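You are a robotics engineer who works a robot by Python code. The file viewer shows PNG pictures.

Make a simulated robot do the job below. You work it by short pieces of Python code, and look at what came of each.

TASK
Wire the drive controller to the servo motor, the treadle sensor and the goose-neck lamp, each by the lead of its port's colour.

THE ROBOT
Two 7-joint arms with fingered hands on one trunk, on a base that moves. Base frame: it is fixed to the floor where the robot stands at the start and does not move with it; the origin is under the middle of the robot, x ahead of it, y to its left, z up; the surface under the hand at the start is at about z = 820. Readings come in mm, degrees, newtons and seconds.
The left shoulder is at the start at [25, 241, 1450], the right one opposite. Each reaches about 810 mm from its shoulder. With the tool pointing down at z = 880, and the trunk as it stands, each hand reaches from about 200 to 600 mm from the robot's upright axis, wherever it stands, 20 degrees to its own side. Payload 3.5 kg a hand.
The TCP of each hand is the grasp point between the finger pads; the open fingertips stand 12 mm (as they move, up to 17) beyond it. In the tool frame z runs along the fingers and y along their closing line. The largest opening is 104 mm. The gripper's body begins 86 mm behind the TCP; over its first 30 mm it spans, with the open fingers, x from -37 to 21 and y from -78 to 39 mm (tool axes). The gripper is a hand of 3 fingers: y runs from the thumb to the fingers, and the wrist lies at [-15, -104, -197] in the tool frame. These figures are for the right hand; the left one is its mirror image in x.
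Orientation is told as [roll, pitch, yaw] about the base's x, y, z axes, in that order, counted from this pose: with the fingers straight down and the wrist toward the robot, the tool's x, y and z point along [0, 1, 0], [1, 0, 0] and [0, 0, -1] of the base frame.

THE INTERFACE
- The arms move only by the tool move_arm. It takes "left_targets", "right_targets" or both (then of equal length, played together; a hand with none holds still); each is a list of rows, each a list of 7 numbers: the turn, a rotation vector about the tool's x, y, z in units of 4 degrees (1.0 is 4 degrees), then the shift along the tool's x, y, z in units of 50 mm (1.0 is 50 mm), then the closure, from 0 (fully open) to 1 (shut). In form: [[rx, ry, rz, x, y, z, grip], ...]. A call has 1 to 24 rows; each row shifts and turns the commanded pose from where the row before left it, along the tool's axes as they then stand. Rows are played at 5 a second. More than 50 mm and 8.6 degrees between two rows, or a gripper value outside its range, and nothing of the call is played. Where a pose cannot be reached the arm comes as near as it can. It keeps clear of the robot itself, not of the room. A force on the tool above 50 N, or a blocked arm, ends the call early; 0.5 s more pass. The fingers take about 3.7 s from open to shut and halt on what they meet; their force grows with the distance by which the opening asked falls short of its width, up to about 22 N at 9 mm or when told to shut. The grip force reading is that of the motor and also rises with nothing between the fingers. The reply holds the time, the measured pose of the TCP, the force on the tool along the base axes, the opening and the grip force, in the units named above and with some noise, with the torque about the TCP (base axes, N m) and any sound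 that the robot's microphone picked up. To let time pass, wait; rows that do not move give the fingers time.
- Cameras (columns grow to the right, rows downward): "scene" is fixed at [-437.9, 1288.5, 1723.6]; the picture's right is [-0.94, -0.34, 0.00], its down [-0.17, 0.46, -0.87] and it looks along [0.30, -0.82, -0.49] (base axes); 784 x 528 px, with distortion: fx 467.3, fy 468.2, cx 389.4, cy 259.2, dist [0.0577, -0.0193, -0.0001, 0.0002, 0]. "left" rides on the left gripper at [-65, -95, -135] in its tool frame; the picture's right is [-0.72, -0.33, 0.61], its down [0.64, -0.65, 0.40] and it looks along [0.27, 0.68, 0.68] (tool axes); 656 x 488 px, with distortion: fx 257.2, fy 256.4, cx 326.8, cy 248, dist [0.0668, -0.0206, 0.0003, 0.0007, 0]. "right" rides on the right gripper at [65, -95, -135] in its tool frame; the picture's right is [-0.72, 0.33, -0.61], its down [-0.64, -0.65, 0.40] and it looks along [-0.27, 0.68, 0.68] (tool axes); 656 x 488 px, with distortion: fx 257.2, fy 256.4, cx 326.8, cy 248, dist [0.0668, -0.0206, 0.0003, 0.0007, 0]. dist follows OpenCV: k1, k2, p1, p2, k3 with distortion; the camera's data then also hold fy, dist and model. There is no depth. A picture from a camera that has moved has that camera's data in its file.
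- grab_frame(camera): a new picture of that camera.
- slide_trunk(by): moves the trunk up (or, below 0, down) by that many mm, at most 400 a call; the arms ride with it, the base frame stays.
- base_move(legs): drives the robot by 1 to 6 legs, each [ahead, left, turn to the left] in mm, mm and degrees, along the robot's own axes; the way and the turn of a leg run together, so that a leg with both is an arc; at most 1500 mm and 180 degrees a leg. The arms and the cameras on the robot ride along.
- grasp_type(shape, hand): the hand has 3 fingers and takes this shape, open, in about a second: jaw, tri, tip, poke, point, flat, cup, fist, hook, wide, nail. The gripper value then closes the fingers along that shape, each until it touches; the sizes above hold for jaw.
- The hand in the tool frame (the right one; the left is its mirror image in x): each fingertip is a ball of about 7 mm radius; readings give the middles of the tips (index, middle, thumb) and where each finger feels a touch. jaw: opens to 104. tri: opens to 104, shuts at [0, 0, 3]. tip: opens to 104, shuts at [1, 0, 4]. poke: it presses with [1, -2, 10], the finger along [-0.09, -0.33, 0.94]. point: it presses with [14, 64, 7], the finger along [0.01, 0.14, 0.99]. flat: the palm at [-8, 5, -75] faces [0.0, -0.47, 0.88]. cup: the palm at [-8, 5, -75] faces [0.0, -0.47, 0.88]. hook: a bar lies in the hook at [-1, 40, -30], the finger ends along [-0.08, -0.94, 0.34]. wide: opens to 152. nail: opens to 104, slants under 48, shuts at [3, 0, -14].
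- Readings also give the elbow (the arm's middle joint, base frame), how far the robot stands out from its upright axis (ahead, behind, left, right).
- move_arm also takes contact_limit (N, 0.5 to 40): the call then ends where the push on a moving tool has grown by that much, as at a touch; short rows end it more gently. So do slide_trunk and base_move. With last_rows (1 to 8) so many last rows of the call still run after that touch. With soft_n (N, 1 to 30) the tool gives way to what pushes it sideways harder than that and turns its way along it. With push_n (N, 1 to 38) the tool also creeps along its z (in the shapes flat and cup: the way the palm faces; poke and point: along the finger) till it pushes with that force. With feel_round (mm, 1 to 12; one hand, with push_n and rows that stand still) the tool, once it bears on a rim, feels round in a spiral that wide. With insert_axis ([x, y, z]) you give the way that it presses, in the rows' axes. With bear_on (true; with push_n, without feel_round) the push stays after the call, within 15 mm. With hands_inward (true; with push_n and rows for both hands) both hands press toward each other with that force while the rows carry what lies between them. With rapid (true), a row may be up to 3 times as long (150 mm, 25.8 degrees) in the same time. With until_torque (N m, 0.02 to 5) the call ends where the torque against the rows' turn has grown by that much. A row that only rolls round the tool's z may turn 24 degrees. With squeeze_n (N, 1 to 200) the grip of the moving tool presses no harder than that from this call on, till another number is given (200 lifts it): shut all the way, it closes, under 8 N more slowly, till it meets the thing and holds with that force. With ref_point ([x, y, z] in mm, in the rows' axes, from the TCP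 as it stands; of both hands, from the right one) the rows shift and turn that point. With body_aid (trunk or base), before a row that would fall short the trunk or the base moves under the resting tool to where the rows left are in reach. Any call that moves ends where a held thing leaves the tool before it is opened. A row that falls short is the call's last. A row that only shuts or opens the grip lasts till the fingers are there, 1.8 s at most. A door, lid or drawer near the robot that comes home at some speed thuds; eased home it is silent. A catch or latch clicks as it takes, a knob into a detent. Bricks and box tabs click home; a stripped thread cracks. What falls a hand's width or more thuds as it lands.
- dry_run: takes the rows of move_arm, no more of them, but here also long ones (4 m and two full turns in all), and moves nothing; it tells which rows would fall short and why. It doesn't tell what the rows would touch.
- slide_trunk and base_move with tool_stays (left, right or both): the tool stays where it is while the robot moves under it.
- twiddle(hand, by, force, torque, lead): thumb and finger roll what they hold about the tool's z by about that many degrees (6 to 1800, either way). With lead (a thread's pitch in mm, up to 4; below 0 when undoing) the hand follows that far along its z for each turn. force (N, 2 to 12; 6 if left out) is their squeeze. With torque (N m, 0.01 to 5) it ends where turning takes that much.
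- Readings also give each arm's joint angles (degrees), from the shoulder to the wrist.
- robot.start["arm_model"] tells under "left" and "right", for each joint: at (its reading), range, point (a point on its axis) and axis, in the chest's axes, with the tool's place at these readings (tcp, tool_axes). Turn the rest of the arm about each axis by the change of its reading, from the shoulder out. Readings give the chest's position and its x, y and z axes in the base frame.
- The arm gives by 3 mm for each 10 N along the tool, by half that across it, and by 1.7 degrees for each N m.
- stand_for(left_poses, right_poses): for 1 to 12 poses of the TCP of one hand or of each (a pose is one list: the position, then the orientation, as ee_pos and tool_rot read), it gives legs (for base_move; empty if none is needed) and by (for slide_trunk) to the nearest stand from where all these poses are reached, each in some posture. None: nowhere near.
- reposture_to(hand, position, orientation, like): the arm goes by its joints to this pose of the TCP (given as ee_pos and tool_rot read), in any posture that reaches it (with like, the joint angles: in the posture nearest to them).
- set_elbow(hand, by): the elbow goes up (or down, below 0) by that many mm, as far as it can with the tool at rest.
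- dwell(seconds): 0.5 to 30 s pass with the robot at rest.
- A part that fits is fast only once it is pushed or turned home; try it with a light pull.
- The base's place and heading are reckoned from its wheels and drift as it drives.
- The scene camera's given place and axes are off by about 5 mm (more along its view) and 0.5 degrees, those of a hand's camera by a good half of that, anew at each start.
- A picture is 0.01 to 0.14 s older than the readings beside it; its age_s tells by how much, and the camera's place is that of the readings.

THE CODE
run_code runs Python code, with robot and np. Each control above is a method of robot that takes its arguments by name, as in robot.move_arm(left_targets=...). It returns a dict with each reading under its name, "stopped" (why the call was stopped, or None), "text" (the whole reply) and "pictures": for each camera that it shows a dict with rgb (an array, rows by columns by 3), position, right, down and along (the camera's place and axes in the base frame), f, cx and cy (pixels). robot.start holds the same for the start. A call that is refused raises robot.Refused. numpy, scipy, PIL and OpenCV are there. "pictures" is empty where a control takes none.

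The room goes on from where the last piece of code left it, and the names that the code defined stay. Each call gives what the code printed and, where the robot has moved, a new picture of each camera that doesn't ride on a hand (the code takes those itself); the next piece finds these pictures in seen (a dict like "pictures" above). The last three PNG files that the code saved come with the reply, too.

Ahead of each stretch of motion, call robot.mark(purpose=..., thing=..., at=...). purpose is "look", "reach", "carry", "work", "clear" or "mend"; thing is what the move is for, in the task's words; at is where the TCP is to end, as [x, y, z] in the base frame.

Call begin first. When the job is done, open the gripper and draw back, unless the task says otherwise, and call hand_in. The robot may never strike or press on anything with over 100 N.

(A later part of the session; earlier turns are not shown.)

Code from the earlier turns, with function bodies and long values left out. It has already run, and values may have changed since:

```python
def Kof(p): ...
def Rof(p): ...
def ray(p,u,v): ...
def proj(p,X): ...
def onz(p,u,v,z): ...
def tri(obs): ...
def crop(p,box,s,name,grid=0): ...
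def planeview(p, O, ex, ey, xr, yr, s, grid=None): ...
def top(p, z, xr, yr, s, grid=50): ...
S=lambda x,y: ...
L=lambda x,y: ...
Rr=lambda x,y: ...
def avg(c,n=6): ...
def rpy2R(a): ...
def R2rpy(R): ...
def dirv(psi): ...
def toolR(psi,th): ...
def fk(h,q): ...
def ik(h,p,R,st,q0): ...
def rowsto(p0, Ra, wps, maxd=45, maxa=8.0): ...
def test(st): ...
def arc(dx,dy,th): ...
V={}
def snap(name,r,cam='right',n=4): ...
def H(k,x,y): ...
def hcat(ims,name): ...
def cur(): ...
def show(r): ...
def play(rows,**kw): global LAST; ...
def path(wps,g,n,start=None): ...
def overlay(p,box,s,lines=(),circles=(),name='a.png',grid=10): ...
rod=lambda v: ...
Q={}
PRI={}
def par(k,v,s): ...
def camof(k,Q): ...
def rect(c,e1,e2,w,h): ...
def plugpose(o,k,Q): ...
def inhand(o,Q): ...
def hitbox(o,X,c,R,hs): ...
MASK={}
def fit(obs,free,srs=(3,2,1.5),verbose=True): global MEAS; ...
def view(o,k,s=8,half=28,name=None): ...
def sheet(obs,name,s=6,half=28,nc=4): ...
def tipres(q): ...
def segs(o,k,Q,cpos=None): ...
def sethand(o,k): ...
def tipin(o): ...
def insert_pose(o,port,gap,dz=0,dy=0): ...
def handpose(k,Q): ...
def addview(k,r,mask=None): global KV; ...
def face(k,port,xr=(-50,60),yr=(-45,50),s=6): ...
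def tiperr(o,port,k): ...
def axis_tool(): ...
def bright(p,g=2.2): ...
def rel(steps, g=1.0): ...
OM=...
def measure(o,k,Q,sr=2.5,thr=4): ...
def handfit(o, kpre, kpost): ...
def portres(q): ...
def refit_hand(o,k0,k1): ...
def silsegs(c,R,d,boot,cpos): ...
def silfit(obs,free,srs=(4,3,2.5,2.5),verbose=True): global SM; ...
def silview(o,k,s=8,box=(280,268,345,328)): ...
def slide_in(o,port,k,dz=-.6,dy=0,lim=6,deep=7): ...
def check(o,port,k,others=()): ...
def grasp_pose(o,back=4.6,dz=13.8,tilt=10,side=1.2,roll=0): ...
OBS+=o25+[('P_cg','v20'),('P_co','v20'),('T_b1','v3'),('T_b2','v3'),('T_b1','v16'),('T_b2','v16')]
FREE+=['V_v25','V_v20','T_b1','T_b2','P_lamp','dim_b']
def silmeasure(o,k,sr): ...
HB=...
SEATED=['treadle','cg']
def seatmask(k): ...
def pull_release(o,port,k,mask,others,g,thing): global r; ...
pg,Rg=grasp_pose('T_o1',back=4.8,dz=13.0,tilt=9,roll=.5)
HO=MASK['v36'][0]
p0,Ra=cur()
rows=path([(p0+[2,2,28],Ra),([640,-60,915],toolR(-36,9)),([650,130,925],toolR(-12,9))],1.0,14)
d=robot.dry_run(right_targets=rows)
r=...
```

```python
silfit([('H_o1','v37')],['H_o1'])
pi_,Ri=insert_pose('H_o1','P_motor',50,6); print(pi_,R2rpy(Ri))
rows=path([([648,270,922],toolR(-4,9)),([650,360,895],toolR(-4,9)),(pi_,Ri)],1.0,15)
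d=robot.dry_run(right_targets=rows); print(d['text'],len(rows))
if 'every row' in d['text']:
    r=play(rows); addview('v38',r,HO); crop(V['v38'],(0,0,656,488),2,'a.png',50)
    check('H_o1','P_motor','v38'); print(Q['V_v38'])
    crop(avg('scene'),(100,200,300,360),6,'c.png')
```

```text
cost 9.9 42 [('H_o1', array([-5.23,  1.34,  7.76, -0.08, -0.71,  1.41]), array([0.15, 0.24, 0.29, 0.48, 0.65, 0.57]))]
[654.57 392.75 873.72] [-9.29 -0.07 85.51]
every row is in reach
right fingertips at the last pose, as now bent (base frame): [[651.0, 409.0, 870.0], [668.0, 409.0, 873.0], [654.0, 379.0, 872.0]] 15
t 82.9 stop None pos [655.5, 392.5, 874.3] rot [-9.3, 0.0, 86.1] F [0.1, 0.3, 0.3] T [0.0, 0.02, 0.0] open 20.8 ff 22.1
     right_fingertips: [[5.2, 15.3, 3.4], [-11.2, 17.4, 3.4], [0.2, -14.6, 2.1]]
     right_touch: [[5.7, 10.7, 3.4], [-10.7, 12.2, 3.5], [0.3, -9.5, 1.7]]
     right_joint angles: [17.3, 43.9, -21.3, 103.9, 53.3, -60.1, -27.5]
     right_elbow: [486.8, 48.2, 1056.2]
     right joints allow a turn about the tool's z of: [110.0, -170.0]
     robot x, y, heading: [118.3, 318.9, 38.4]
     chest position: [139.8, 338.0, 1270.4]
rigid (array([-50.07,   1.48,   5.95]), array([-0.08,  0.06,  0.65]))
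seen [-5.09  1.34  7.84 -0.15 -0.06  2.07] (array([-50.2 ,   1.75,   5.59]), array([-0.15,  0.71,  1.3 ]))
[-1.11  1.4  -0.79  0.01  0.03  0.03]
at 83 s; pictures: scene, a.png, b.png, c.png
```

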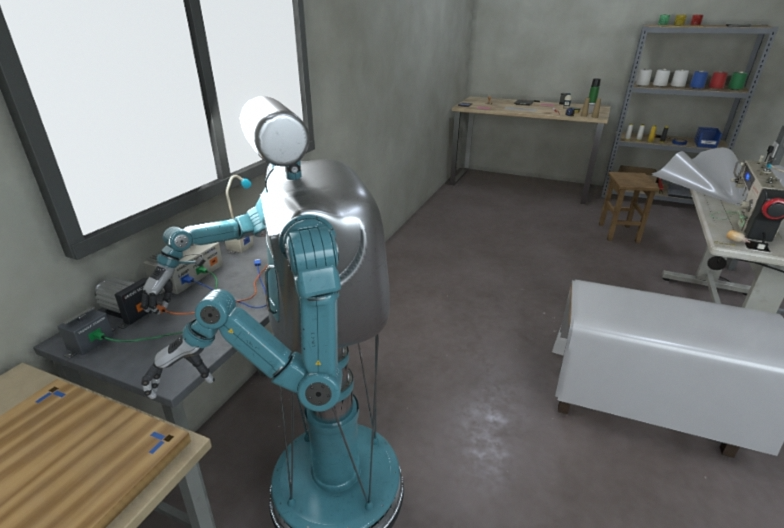

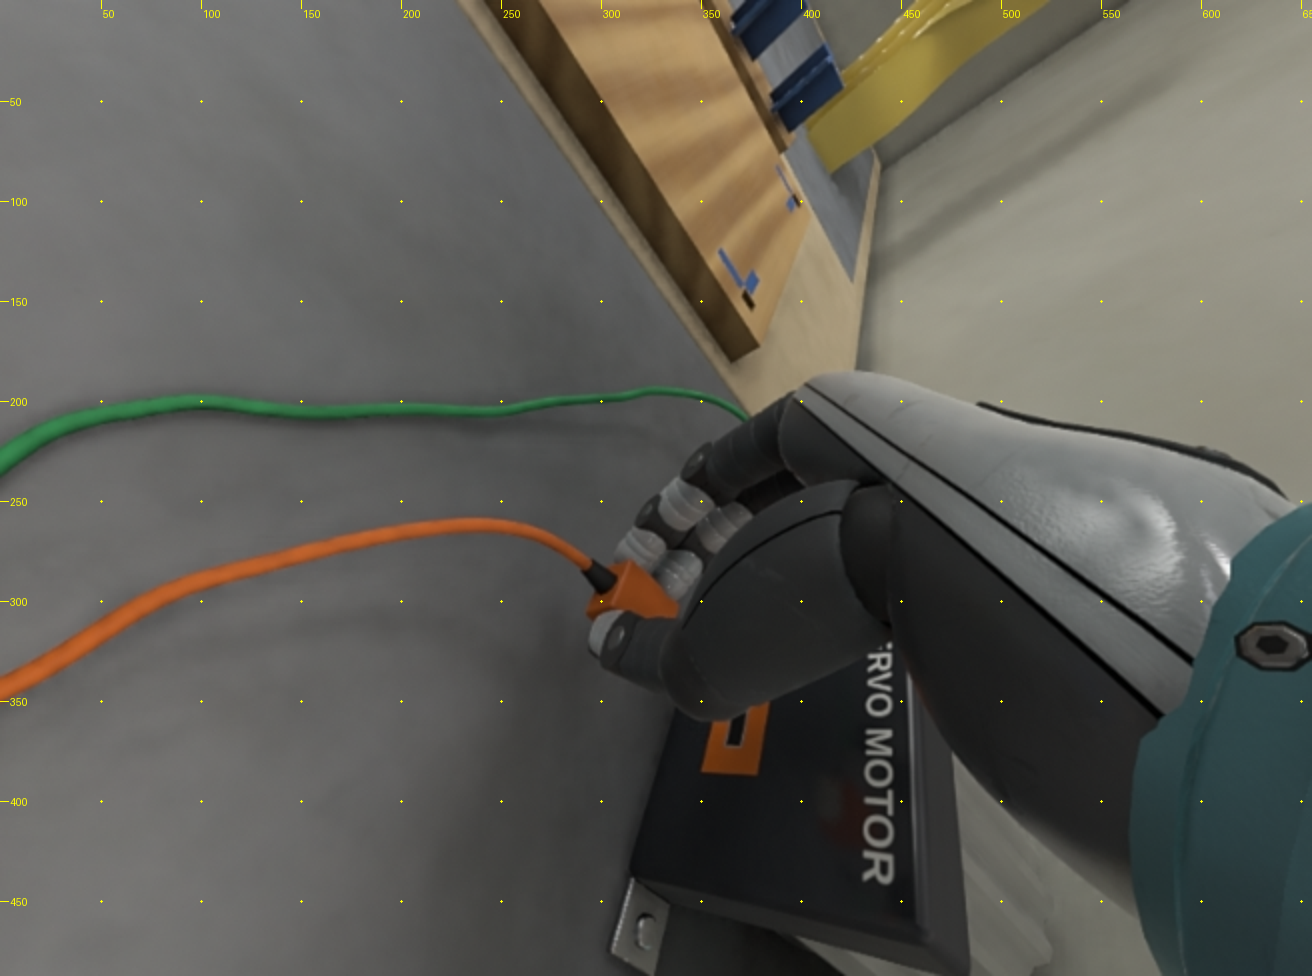

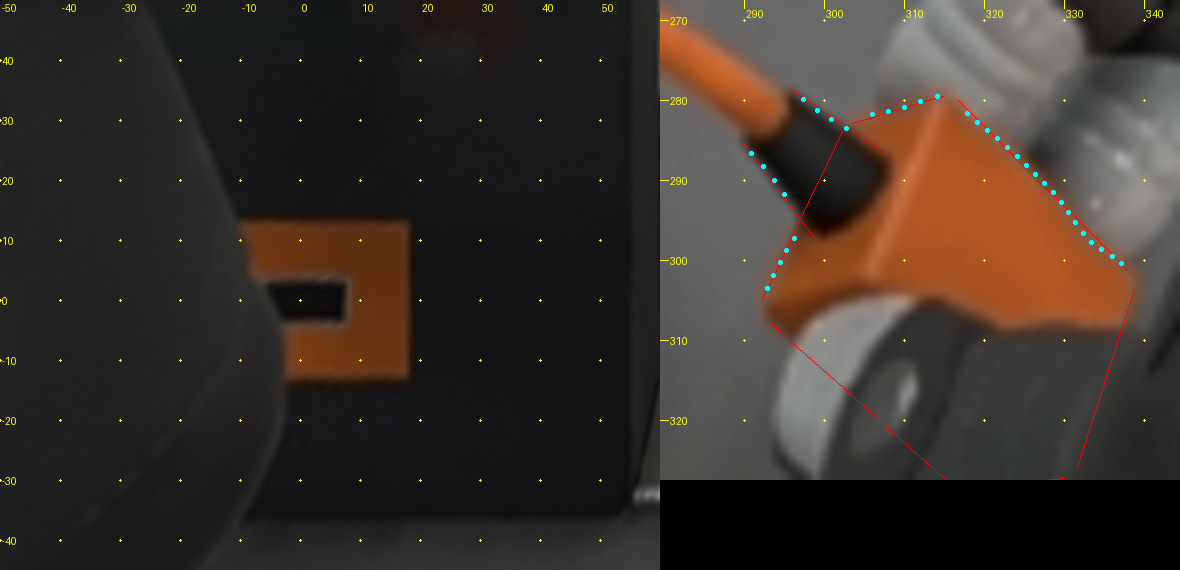

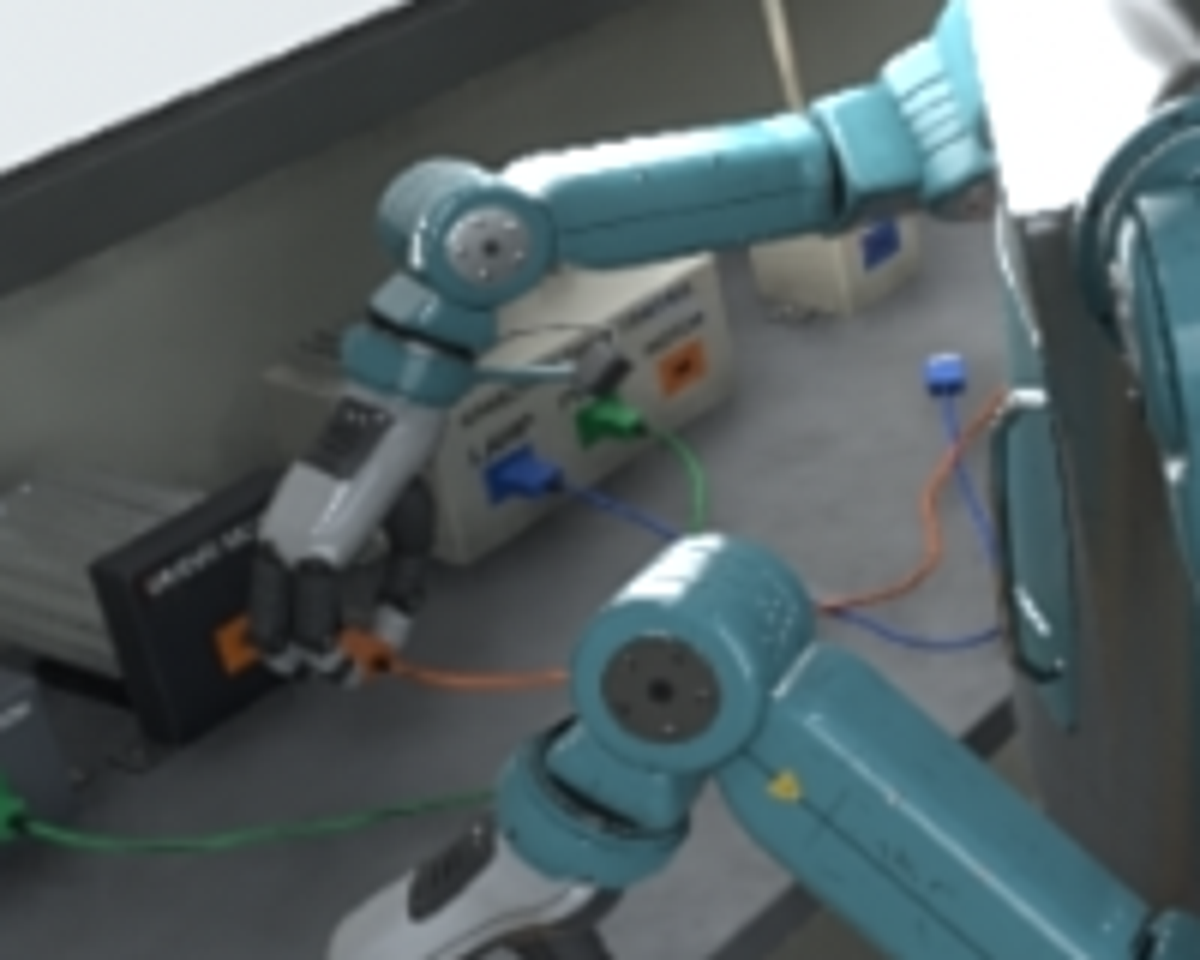

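```python
Qold={k:v.copy() for k,v in Q.items()}
SEATED_=list(SEATED); SEATED[:]=['treadle','cg']; seatmask('v28'); SEATED[:]=SEATED_; seatmask('v37')
new=[(o,k) for k in ['v26','v27'] for o in ['P_cb','P_co','P_lamp']]+[('P_cb','v28'),('P_cg','v28'),('P_cb','v29'),('P_cg','v29'),('P_motor','v29'),('P_co','v24'),('P_motor','v24'),('P_motor','v20'),('P_co','v34'),('P_cg','v34'),('P_co','v37'),('P_motor','v37'),('P_motor','v38')]
OBS+=new; FREE+=['V_'+k for k in ['v24','v26','v27','v28','v29','v34','v37','v38']]
for f in FREE:
    if f.startswith('V_'): PRI[f]=(np.zeros(6),np.array([.5,.5,.5,.06,.06,.06]))
for o in ['T_g1','T_g2','T_g3','T_b1','T_b2']: PRI[o]=(Q[o].copy(),np.array([3,3,3.]))
fit(OBS,FREE,srs=(2.5,1.5),verbose=2)
for d in ['dim_g','dim_b']: Q[d]=Qold[d].copy()
def derive(o,kg,ks):
    sethand(o,kg); par('H_'+o,Q['H_'+o],[1,2,.3,.5,.5,5]); silfit([('H_'+o,k) for k in ks],['H_'+o])
derive('g3','v18',['v20'])
for k in ['v21','v23']: check('H_g3','P_cg',k,['P_co'])
derive('b1','v27',['v29'])
for k in ['v30','v31','v33']: check('H_b1','P_cb',k,['P_cg','P_motor'])
derive('o1','v36',['v38']); print(tiperr('H_o1','P_motor','v38'))
```

```text
cost 402.3 n 3007
  cam [-0.97  2.04  1.86 -0.11 -0.44 -0.07] +- [0.28 0.26 0.35 0.04 0.03 0.05]
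  tz [820.] +- [0.26]
  patch [36.14 26.17] +- [0.04 0.03]
  yaw [-2.97] +- [0.07]
  dim_g [27.62 13.9  14.18 10.15  8.01  7.86  1.38] +- [0.06 0.04 0.13 0.01 0.01 0.01 0.01]
  hole_g [8.45 8.28] +- [0.2 0.2]
  hole_b [17.87  4.47] +- [0.2  0.05]
  hole_o [14.99  6.53] +- [0.09 0.05]
  T_g1 [555.65 319.56 -90.42] +- [0.26 0.28 0.29]
  T_g2 [499.72 319.86 -90.73] +- [0.25 0.29 0.11]
  P_cb [727.62 210.21 860.09] +- [0.27 0.27 0.34]
  P_motor [736.4  389.63 860.49] +- [0.27 0.25 0.34]
  P_treadle [745.25 549.38 860.19] +- [0.62 0.39 0.52]
  V_v1 [ 0.65 -0.83 -0.06 -0.07 -0.02  0.05] +- [0.36 0.36 0.39 0.05 0.05 0.04]
  V_v2 [-0.03  0.14 -0.11  0.02  0.02  0.03] +- [0.28 0.27 0.37 0.05 0.05 0.04]
  V_v3 [-0.28  0.29 -0.23 -0.02  0.06 -0.06] +- [0.21 0.21 0.18 0.04 0.04 0.03]
  V_v4 [-0.01  0.49 -0.34 -0.01 -0.01  0.02] +- [0.21 0.22 0.18 0.05 0.04 0.04]
  V_v5 [-0.32  0.69  0.19 -0.   -0.04 -0.07] +- [0.21 0.22 0.19 0.05 0.05 0.04]
  V_v6 [-0.01 -0.33  0.2   0.03 -0.01 -0.02] +- [0.38 0.25 0.27 0.06 0.06 0.06]
  V_v7 [-0.06 -0.14 -0.44  0.    0.01 -0.01] +- [0.42 0.34 0.35 0.06 0.06 0.06]
  T_g3 [500.   321.76 -84.37] +- [0.33 0.33 0.34]
  V_v16 [ 1.09 -0.72 -0.3  -0.05  0.04  0.07] +- [0.27 0.24 0.23 0.04 0.05 0.04]
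  V_v17 [ 0.04 -0.03  0.21  0.02 -0.08 -0.05] +- [0.31 0.24 0.25 0.06 0.05 0.05]
  P_cg [723.99 140.01 860.11] +- [0.28 0.26 0.34]
  P_co [720.29  69.87 860.11] +- [0.32 0.26 0.33]
  V_v19 [ 0.21 -0.12  0.01 -0.02  0.    0.  ] +- [0.29 0.2  0.22 0.05 0.06 0.05]
  V_v25 [-0.46 -1.27  0.64 -0.06  0.02 -0.02] +- [0.22 0.22 0.19 0.03 0.06 0.04]
  V_v20 [0.05 0.09 0.05 0.01 0.01 0.02] +- [0.21 0.18 0.17 0.04 0.05 0.04]
  T_b1 [644.68   6.6  -52.8 ] +- [0.37 0.3  0.43]
  T_b2 [600.13 -27.86 -52.47] +- [0.36 0.32 0.17]
  P_lamp [ 710.2  -120.21  860.24] +- [0.47 0.37 0.36]
  dim_b [28.08 22.42 11.73  9.9  17.05  4.2   1.38] +- [0.08 0.07 0.15 0.01 0.01 0.01 0.01]
  V_v24 [-0.16  0.05 -0.15  0.02  0.    0.01] +- [0.22 0.18 0.18 0.04 0.05 0.04]
  V_v26 [ 0.29  0.28 -0.26 -0.03  0.02  0.04] +- [0.22 0.21 0.18 0.03 0.06 0.04]
  V_v27 [-0.08  0.68  0.22  0.06  0.01 -0.01] +- [0.22 0.21 0.19 0.03 0.06 0.04]
  V_v28 [ 0.06  0.52 -0.16  0.01  0.   -0.01] +- [0.3  0.2  0.25 0.05 0.06 0.06]
  V_v29 [-0.65 -0.26  0.18  0.03  0.02 -0.03] +- [0.24 0.19 0.21 0.05 0.06 0.04]
  V_v34 [-0.07 -0.27  0.71  0.04 -0.01  0.03] +- [0.39 0.36 0.32 0.05 0.06 0.05]
  V_v37 [-0.02  0.3   0.12 -0.01  0.01  0.  ] +- [0.26 0.19 0.24 0.04 0.06 0.04]
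  V_v38 [-0.37  0.48 -0.66  0.    0.    0.01] +- [0.38 0.27 0.31 0.06 0.06 0.06]
  {'T_g1@v1': (22, 0.09), 'T_g1@v2': (38, 0.14), 'T_g1@v3': (34, 0.16), 'T_g2@v1': (27, 0.06), 'T_g2@v2': (20, 0.06), 'T_g2@v3': (67, 0.11), 'P_cb@v1': (31, 0.15), 'P_cb@v2': (52, 0.08), 'P_motor@v3': (62, 0.07), 'P_treadle@v1': (15, 0.12), 'T_g1@v4': (34, 0.46), 'T_g2@v4': (82, 0.08), 'P_motor@v4': (78, 0.07), 'P_treadle@v6': (37, 0.05), 'P_motor@v6': (31, 0.11), 'T_g2@v5': (79, 0.11), 'P_motor@v5': (77, 0.07), 'P_treadle@v7': (59, 0.11), 'T_g3@v16': (41, 0.08), 'P_motor@v16': (53, 0.07), 'T_g3@v17': (35, 0.33), 'P_motor@v17': (61, 0.06), 'P_cg@v19': (53, 0.12), 'P_co@v19': (91, 0.09), 'T_b1@v25': (38, 0.11), 'T_b2@v25': (88, 0.09), 'P_cb@v25': (56, 0.07), 'P_co@v25': (34, 0.07), 'P_lamp@v25': (94, 0.08), 'P_cg@v20': (14, 0.04), 'P_co@v20': (132, 0.11), 'T_b1@v3': (17, 0.22), 'T_b2@v3': (24, 0.19), 'T_b1@v16': (15, 0.2), 'T_b2@v16': (18, 0.19), 'P_cb@v26': (67, 0.07), 'P_co@v26': (38, 0.04), 'P_lamp@v26': (118, 0.06), 'P_cb@v27': (73, 0.06), 'P_co@v27': (36, 0.06), 'P_lamp@v27': (119, 0.06), 'P_cb@v28': (56, 0.1), 'P_cg@v28': (39, 0.05), 'P_cb@v29': (7, 0.05), 'P_cg@v29': (71, 0.05), 'P_motor@v29': (23, 0.11), 'P_co@v24': (148, 0.1), 'P_motor@v24': (28, 0.17), 'P_motor@v20': (30, 0.15), 'P_co@v34': (53, 0.09), 'P_cg@v34': (31, 0.05), 'P_co@v37': (92, 0.08), 'P_motor@v37': (24, 0.15), 'P_motor@v38': (50, 0.09)}
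[-4.29  2.63  8.16  0.14 -0.04 -0.04]
cost 8.0 33 [('H_g3', array([-4.24,  2.38,  8.23,  0.12, -0.05,  3.22]), array([0.17, 0.25, 0.29, 0.5 , 0.49, 0.56]))]
rigid (array([ 3.79,  1.7 , -1.02]), array([0.12, 0.4 , 1.52]))
seen [-3.46  2.48  8.29  0.02 -0.11  2.76] (array([ 3.04,  1.63, -1.18]), array([0.01, 0.35, 1.06]))
rigid (array([ 8.82,  1.12, -0.19]), array([ 0.13, -0.17,  1.11]))
seen [-5.3   1.87  8.28  0.19  0.21  3.96] (array([ 9.84,  0.88, -0.16]), array([0.19, 0.09, 1.85]))
[-4.13  2.66  7.68 -0.64 -2.04 -0.21]
cost 16.9 45 [('H_b1', array([-4.32,  2.35,  7.78, -0.84, -1.78,  1.46]), array([0.14, 0.23, 0.28, 0.46, 0.43, 0.41]))]
rigid (array([0.51, 0.16, 0.23]), array([-0.08,  0.2 ,  0.19]))
seen [-3.9   2.48  7.88 -1.01 -1.24  1.48] (array([ 0.1 ,  0.3 , -0.15]), array([-0.24,  0.74,  0.21]))
rigid (array([ 3.15,  0.22, -0.55]), array([-0.07,  0.2 ,  0.25]))
seen [-3.65  2.48  7.9  -1.02 -1.17  0.81] (array([ 2.51,  0.09, -1.02]), array([-0.25,  0.83, -0.39]))
rigid (array([ 8.99, -0.27, -0.82]), array([-0.08,  0.11,  0.1 ]))
seen [-5.1   2.18  7.84 -1.02 -1.12  2.45] (array([ 9.76, -0.05, -1.04]), array([-0.24,  0.76,  1.09]))
[-4.    2.36  7.89 -0.01 -1.03  0.36]
cost 11.3 42 [('H_o1', array([-5.19,  2.06,  7.93, -0.1 , -0.82,  1.61]), array([0.15, 0.24, 0.29, 0.48, 0.48, 0.48]))]
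(array([-50.87,   1.41,   6.38]), array([-0.11, -0.08,  0.71]))
at 83 s; pictures: b.png
```

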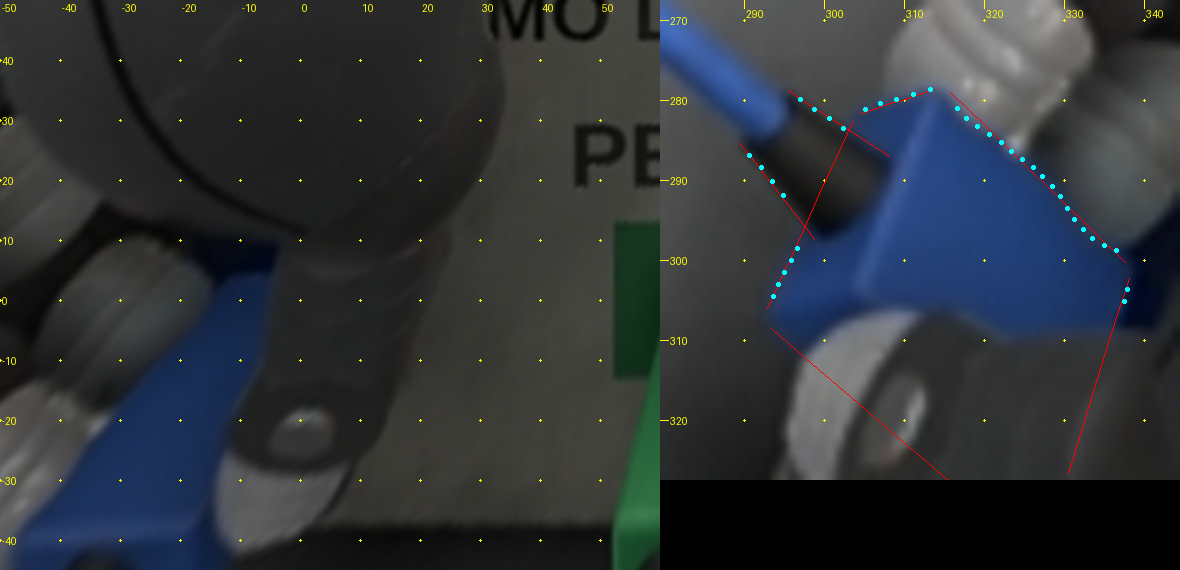

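```python
pi_,Ri=insert_pose('H_o1','P_motor',3.5,-.6,.2)
r=play(path([(pi_,Ri)],1.0,6,start=handpose('v38',Q))); addview('v39',r,HO); seatmask('v39')
check('H_o1','P_motor','v39'); print(Q['V_v39'])
hcat([face(k,'P_motor',yr=(-45,75)) for k in ['v38','v39']],'a.png')
```

```text
t 84.4 stop None pos [702.7, 389.4, 867.7] rot [-9.2, 0.1, 85.2] F [0.8, 0.8, 0.0] T [-0.05, 0.02, 0.06] open 20.1 ff 22.3
     right_fingertips: [[5.3, 14.6, 3.6], [-11.7, 16.0, 3.0], [1.9, -13.8, 2.4]]
     right_touch: [[4.8, 10.4, 3.7], [-11.3, 10.7, 3.6], [1.3, -9.9, 2.1]]
     right_joint angles: [23.3, 42.8, -21.7, 92.2, 58.5, -58.9, -35.6]
     right_elbow: [504.2, 67.5, 1062.7]
     right joints allow a turn about the tool's z of: [230.0, -150.0]
     robot x, y, heading: [118.3, 318.9, 38.4]
     chest position: [139.8, 337.9, 1270.4]
rigid (array([-3.42, -0.27,  0.47]), array([-0.13, -0.05, -0.23]))
seen [-5.07  1.71  7.99 -0.08 -0.65  0.86] (array([-3.54, -0.93,  0.33]), array([-0.11,  0.12, -0.98]))
[-0.59  0.78 -0.15  0.01  0.01  0.01]
at 84 s; pictures: scene, b.png, a.png
```

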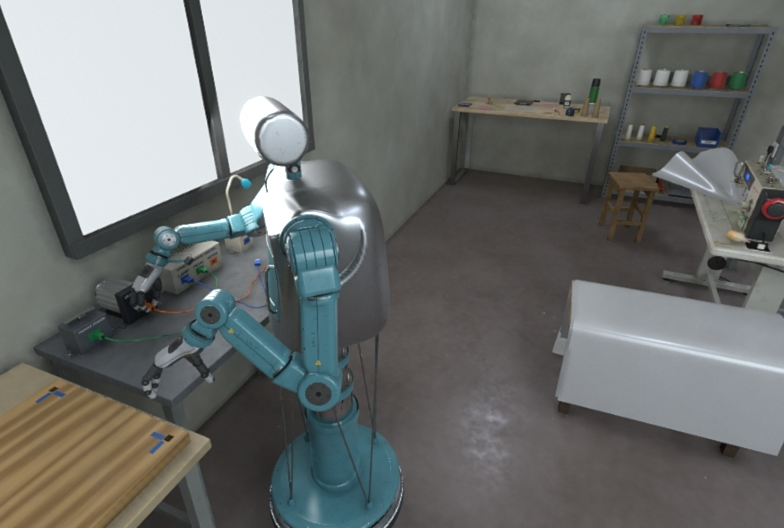

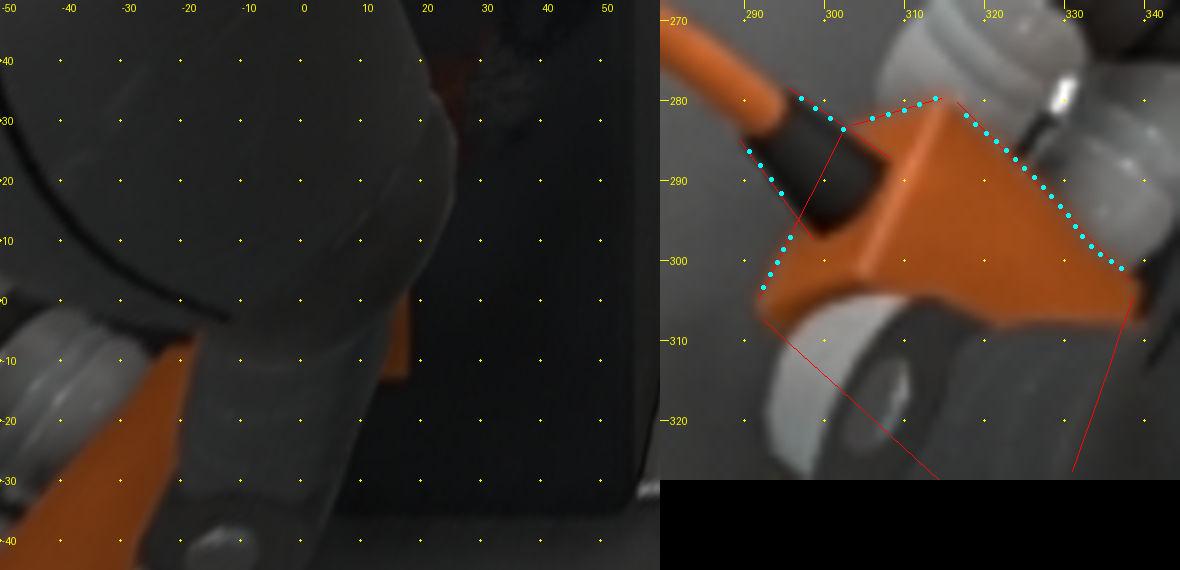

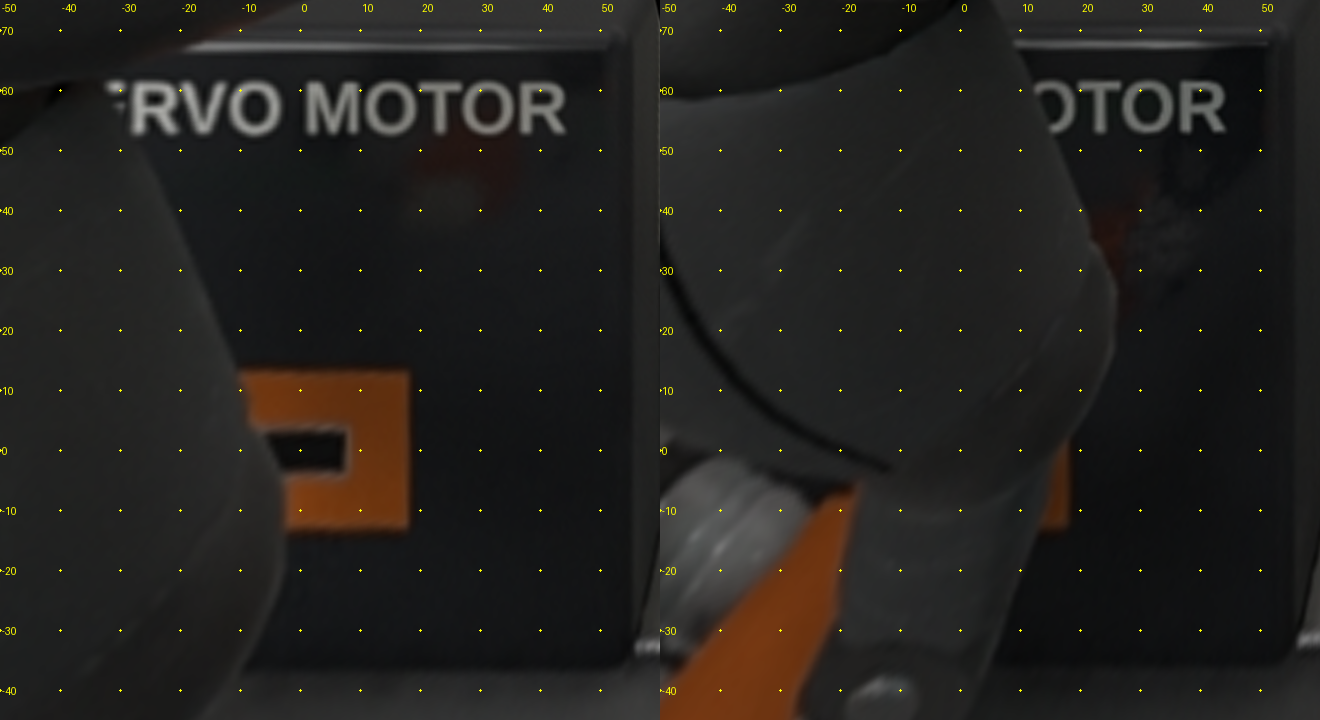

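```python
Q['H_o1']=Q['H_ox'].copy()
robot.mark(purpose='work',thing='orange plug into the servo motor',at=[float(x) for x in insert_pose('H_o1','P_motor',-10)[0]])
r=slide_in('H_o1','P_motor','v39',-.6,.2); addview('v40',r,HO); seatmask('v40'); check('H_o1','P_motor','v40')
```

```text
t 86.3 stop None pos [710.6, 389.1, 867.2] rot [-9.4, -0.1, 86.2] F [-4.2, 0.8, -0.6] T [-0.01, 0.04, 0.0] open 19.4 ff 22.4
     right_fingertips: [[5.3, 14.6, 3.6], [-11.6, 16.2, 3.1], [0.2, -14.6, 1.2]]
     right_touch: [[5.1, 11.1, 2.8], [-10.9, 12.2, 3.2], [0.3, -10.1, 1.8]]
     right_joint angles: [24.6, 42.5, -22.0, 89.8, 60.2, -58.7, -38.6]
     right_elbow: [506.9, 75.2, 1059.7]
     right joints allow a turn about the tool's z of: [230.0, -140.0]
     robot x, y, heading: [118.3, 318.9, 38.4]
     chest position: [138.5, 337.8, 1270.0]
rigid (array([ 3.72,  0.56, -0.73]), array([ 0.03,  0.01, -0.05]))
seen [-4.79  1.32  8.05 -0.14  0.21  2.08] (array([ 3.45,  0.69, -1.19]), array([-0.02,  0.87,  1.17]))
at 86 s; pictures: scene, b.png
```

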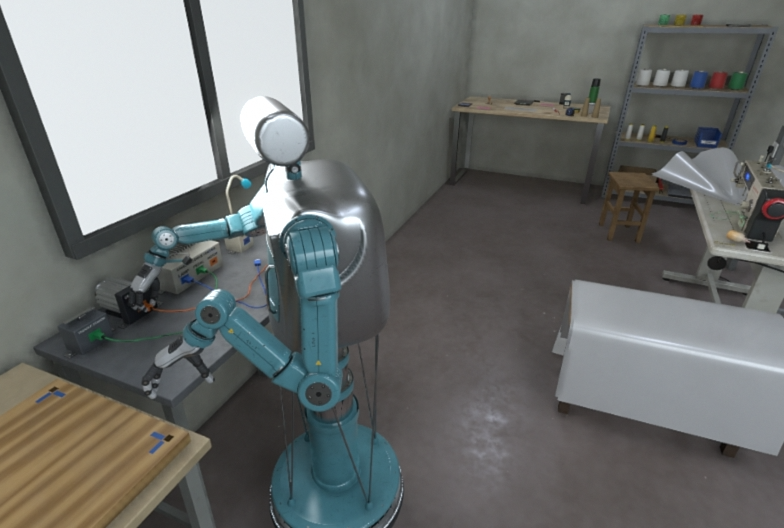

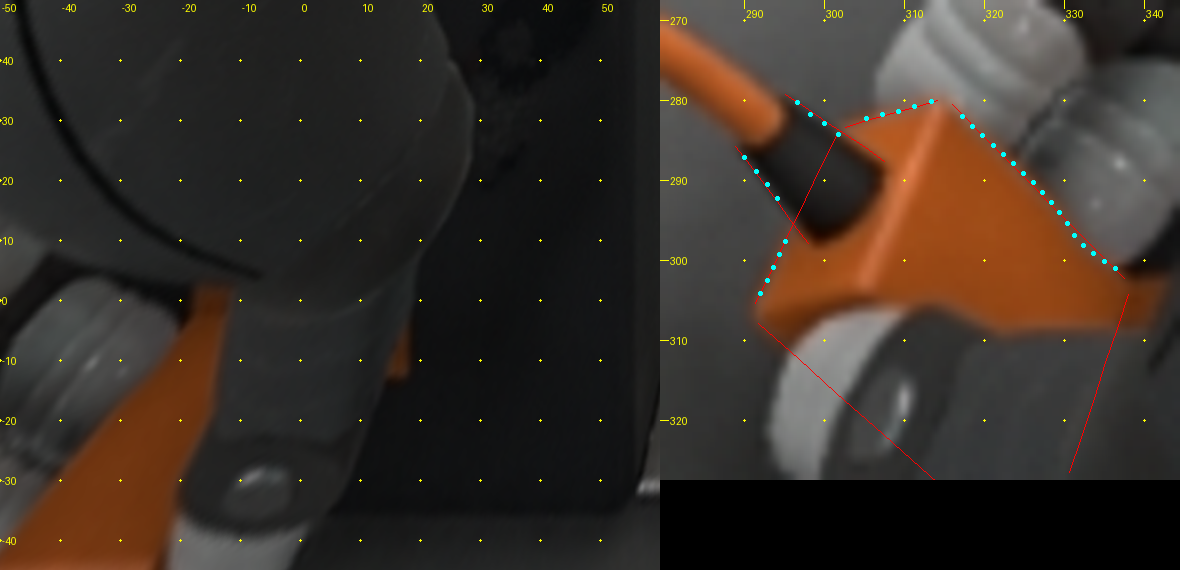

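```python
r=play(rel([(x,0,0) for x in np.linspace(1.5,12.5,8)]),contact_limit=16); addview('v41',r,HO); seatmask('v41'); check('H_o1','P_motor','v41')
if 'snap' in r['text']:
    print(pull_release('H_o1','P_motor','v42',HO,[],0.62,'orange plug in the servo motor'))
crop(avg('scene'),(100,200,300,360),6,'c.png')
```

```text
t 88.4 stop None pos [720.2, 388.7, 866.0] rot [-8.9, -0.3, 86.3] F [-12.3, 2.4, 1.0] T [0.01, 0.07, 0.08] open 19.5 ff 21.8
     right_fingertips: [[6.2, 15.2, 2.8], [-11.6, 16.2, 3.1], [2.4, -14.7, 1.6]]
     right_touch: [[6.4, 10.6, 2.9], [-11.1, 11.0, 3.6], [2.3, -9.8, 2.3]]
     right_joint angles: [26.4, 42.0, -22.3, 86.6, 61.9, -58.9, -41.1]
     right_elbow: [508.6, 78.6, 1063.9]
     right joints allow a turn about the tool's z of: [220.0, -100.0]
     robot x, y, heading: [118.3, 318.9, 38.4]
     chest position: [137.5, 337.8, 1269.7]
     heard: snap
rigid (array([12.87,  0.6 , -1.41]), array([0.18, 0.45, 0.16]))
seen [-3.37  1.47  8.04 -0.13  0.19  0.76] (array([11.2 ,  0.35, -2.08]), array([0.14, 1.29, 0.07]))
t 89.9 stop None pos [715.9, 389.0, 865.9] rot [-9.5, -0.3, 85.9] F [2.7, 1.9, -0.6] T [0.04, 0.04, -0.04] open 19.0 ff 22.1
     right_mean force: [2.34, 1.79, -1.34]
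     right_fingertips: [[5.1, 15.2, 3.2], [-11.6, 16.2, 3.1], [-1.1, -15.5, 1.9]]
     right_touch: [[5.6, 11.3, 3.4], [-10.2, 12.1, 2.5], [-0.4, -10.0, 2.2]]
     right_joint angles: [25.3, 42.3, -22.0, 88.5, 60.4, -58.5, -39.4]
     right_elbow: [505.7, 74.7, 1063.7]
     right joints allow a turn about the tool's z of: [230.0, -140.0]
     robot x, y, heading: [118.4, 318.9, 38.4]
     chest position: [139.5, 336.9, 1270.6]
rigid (array([10.04, -0.54, -1.28]), array([ 0.14, -0.14, -0.31]))
seen [-5.45  1.46  7.99  0.02 -0.23  1.57] (array([10.42, -0.5 , -1.4 ]), array([0.25, 0.28, 0.4 ]))
t 91.4 stop None pos [716.0, 388.8, 865.8] rot [-9.5, -0.2, 86.0] F [-0.6, 0.4, 0.1] T [-0.01, -0.04, -0.02] open 40.1 ff 0.0
     right_fingertips: [[5.1, 25.5, 3.9], [-11.1, 25.7, 3.6], [-0.9, -26.5, 2.3]]
     right_joint angles: [25.5, 42.3, -22.1, 88.3, 60.5, -58.6, -39.6]
     right_elbow: [507.8, 72.2, 1061.6]
     right joints allow a turn about the tool's z of: [230.0, -130.0]
     robot x, y, heading: [118.3, 318.9, 38.4]
     chest position: [139.1, 336.7, 1270.6]
True
at 91 s; pictures: scene, b.png, c.png
```

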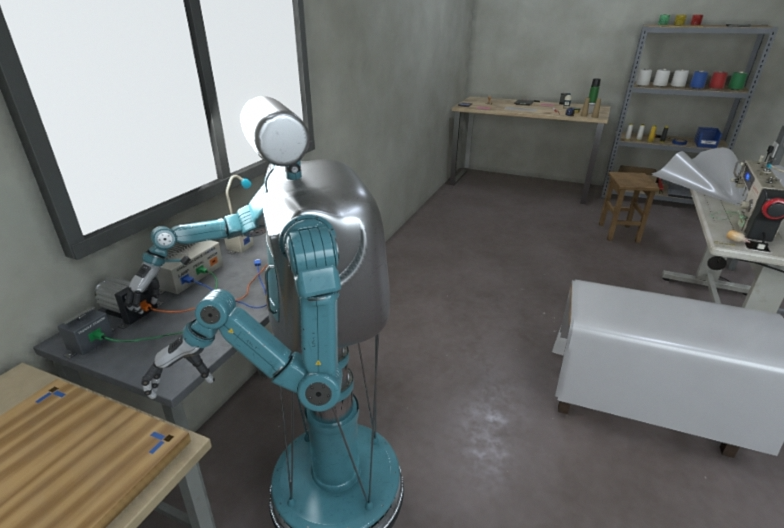

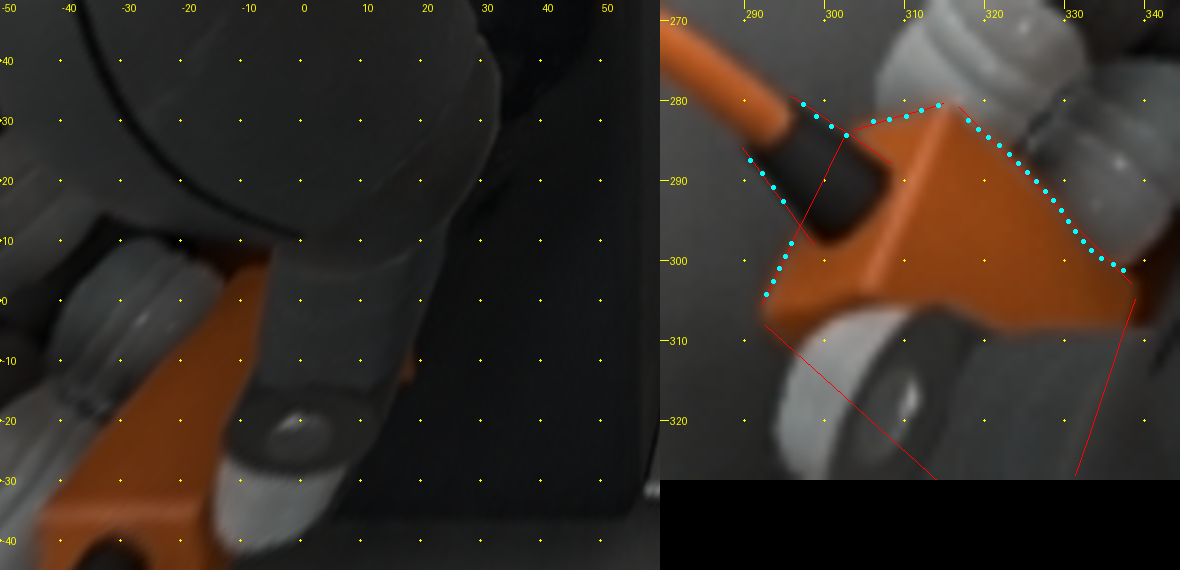

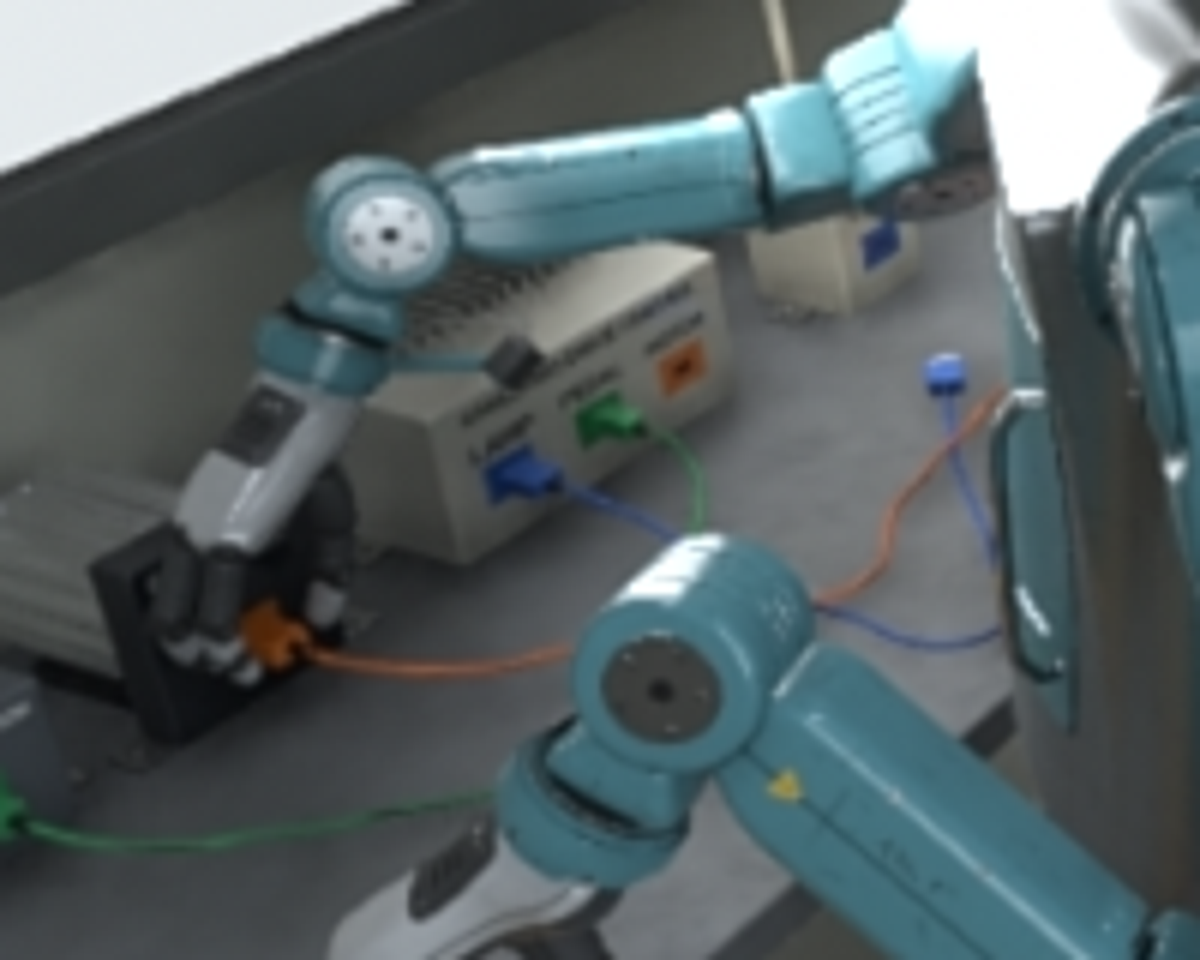

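```python
ps=avg('scene'); off=np.r_[Q['T_b3'][:2],826]-onz(ps,100+945/6-.5,200+375/6-.5,826); print(off)
pl_=np.array([onz(ps,100+x/6-.5,200+y/6-.5,z)+off for x,y,z in [(310,658,860),(420,674,850),(570,653,835),(820,602,826),(878,560,824),(895,505,824),(950,445,825),(1000,395,824)]]); print(pl_, np.linalg.norm(np.diff(pl_,axis=0),axis=1).sum())
c0=camof('v0',Q); l0=np.array([onz(c0,x/2-.5,y/2-.5,823) for x,y in [(511,541),(440,540),(375,541),(300,535),(210,539),(175,549),(156,572),(160,598),(185,611),(225,614),(280,607),(400,602),(440,597),(517,591)]]); print(np.linalg.norm(np.diff(l0,axis=0),axis=1).sum())
```

```text
[4.07 4.12 0.  ]
[[696.26 394.87 860.  ]
 [644.51 376.78 850.  ]
 [601.57 318.37 835.  ]
 [514.55 220.43 826.  ]
 [511.85 170.09 824.  ]
 [538.22 115.61 824.  ]
 [546.71  45.66 825.  ]
 [553.82 -20.26 824.  ]] 508.8458390111961
582.7713258257638
at 91 s; pictures: none, as the robot has not moved
```

```python
par('T_o3',[562,-113,-82],[10,10,10])
pg,Rg=grasp_pose('T_o3',back=4.8,dz=13.2,tilt=9,roll=.3)
robot.mark(purpose='reach',thing='orange lead, second plug',at=[float(x) for x in pg])
p0,Ra=cur()
rows=path([(p0+[-16,0,30],Ra),([625,170,915],toolR(-38,9)),(pg+[0,3,55],Rg)],0.62,20)
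d=robot.dry_run(right_targets=rows); print(d['text'],len(rows))
if 'every row' in d['text']:
    r=play(rows); addview('v43',r,OM); seatmask('v43'); crop(V['v43'],(0,0,656,488),2,'a.png',50)
    top(camof('v43',Q),834,(500,640),(-180,0),5,10).save('b.png')
```

```text
every row is in reach
right fingertips at the last pose, as now bent (base frame): [[586.0, -98.0, 883.0], [588.0, -113.0, 885.0], [534.0, -111.0, 886.0]] 20
t 95.9 stop None pos [561.8, -105.0, 888.3] rot [-8.7, -0.3, 7.9] F [0.2, 0.3, 0.0] T [-0.02, 0.02, -0.03] open 40.1 ff 0.0
     right_fingertips: [[5.1, 25.5, 3.9], [-11.1, 27.0, 4.1], [-0.9, -26.5, 2.3]]
     right_joint angles: [-51.6, 13.1, 64.3, 115.9, 55.3, -52.7, -17.0]
     right_elbow: [181.8, -54.6, 1097.9]
     right joints allow a turn about the tool's z of: [280.0, -200.0]
     robot x, y, heading: [118.3, 318.9, 38.4]
     chest position: [139.1, 336.8, 1270.2]
at 96 s; pictures: scene, a.png, b.png
```

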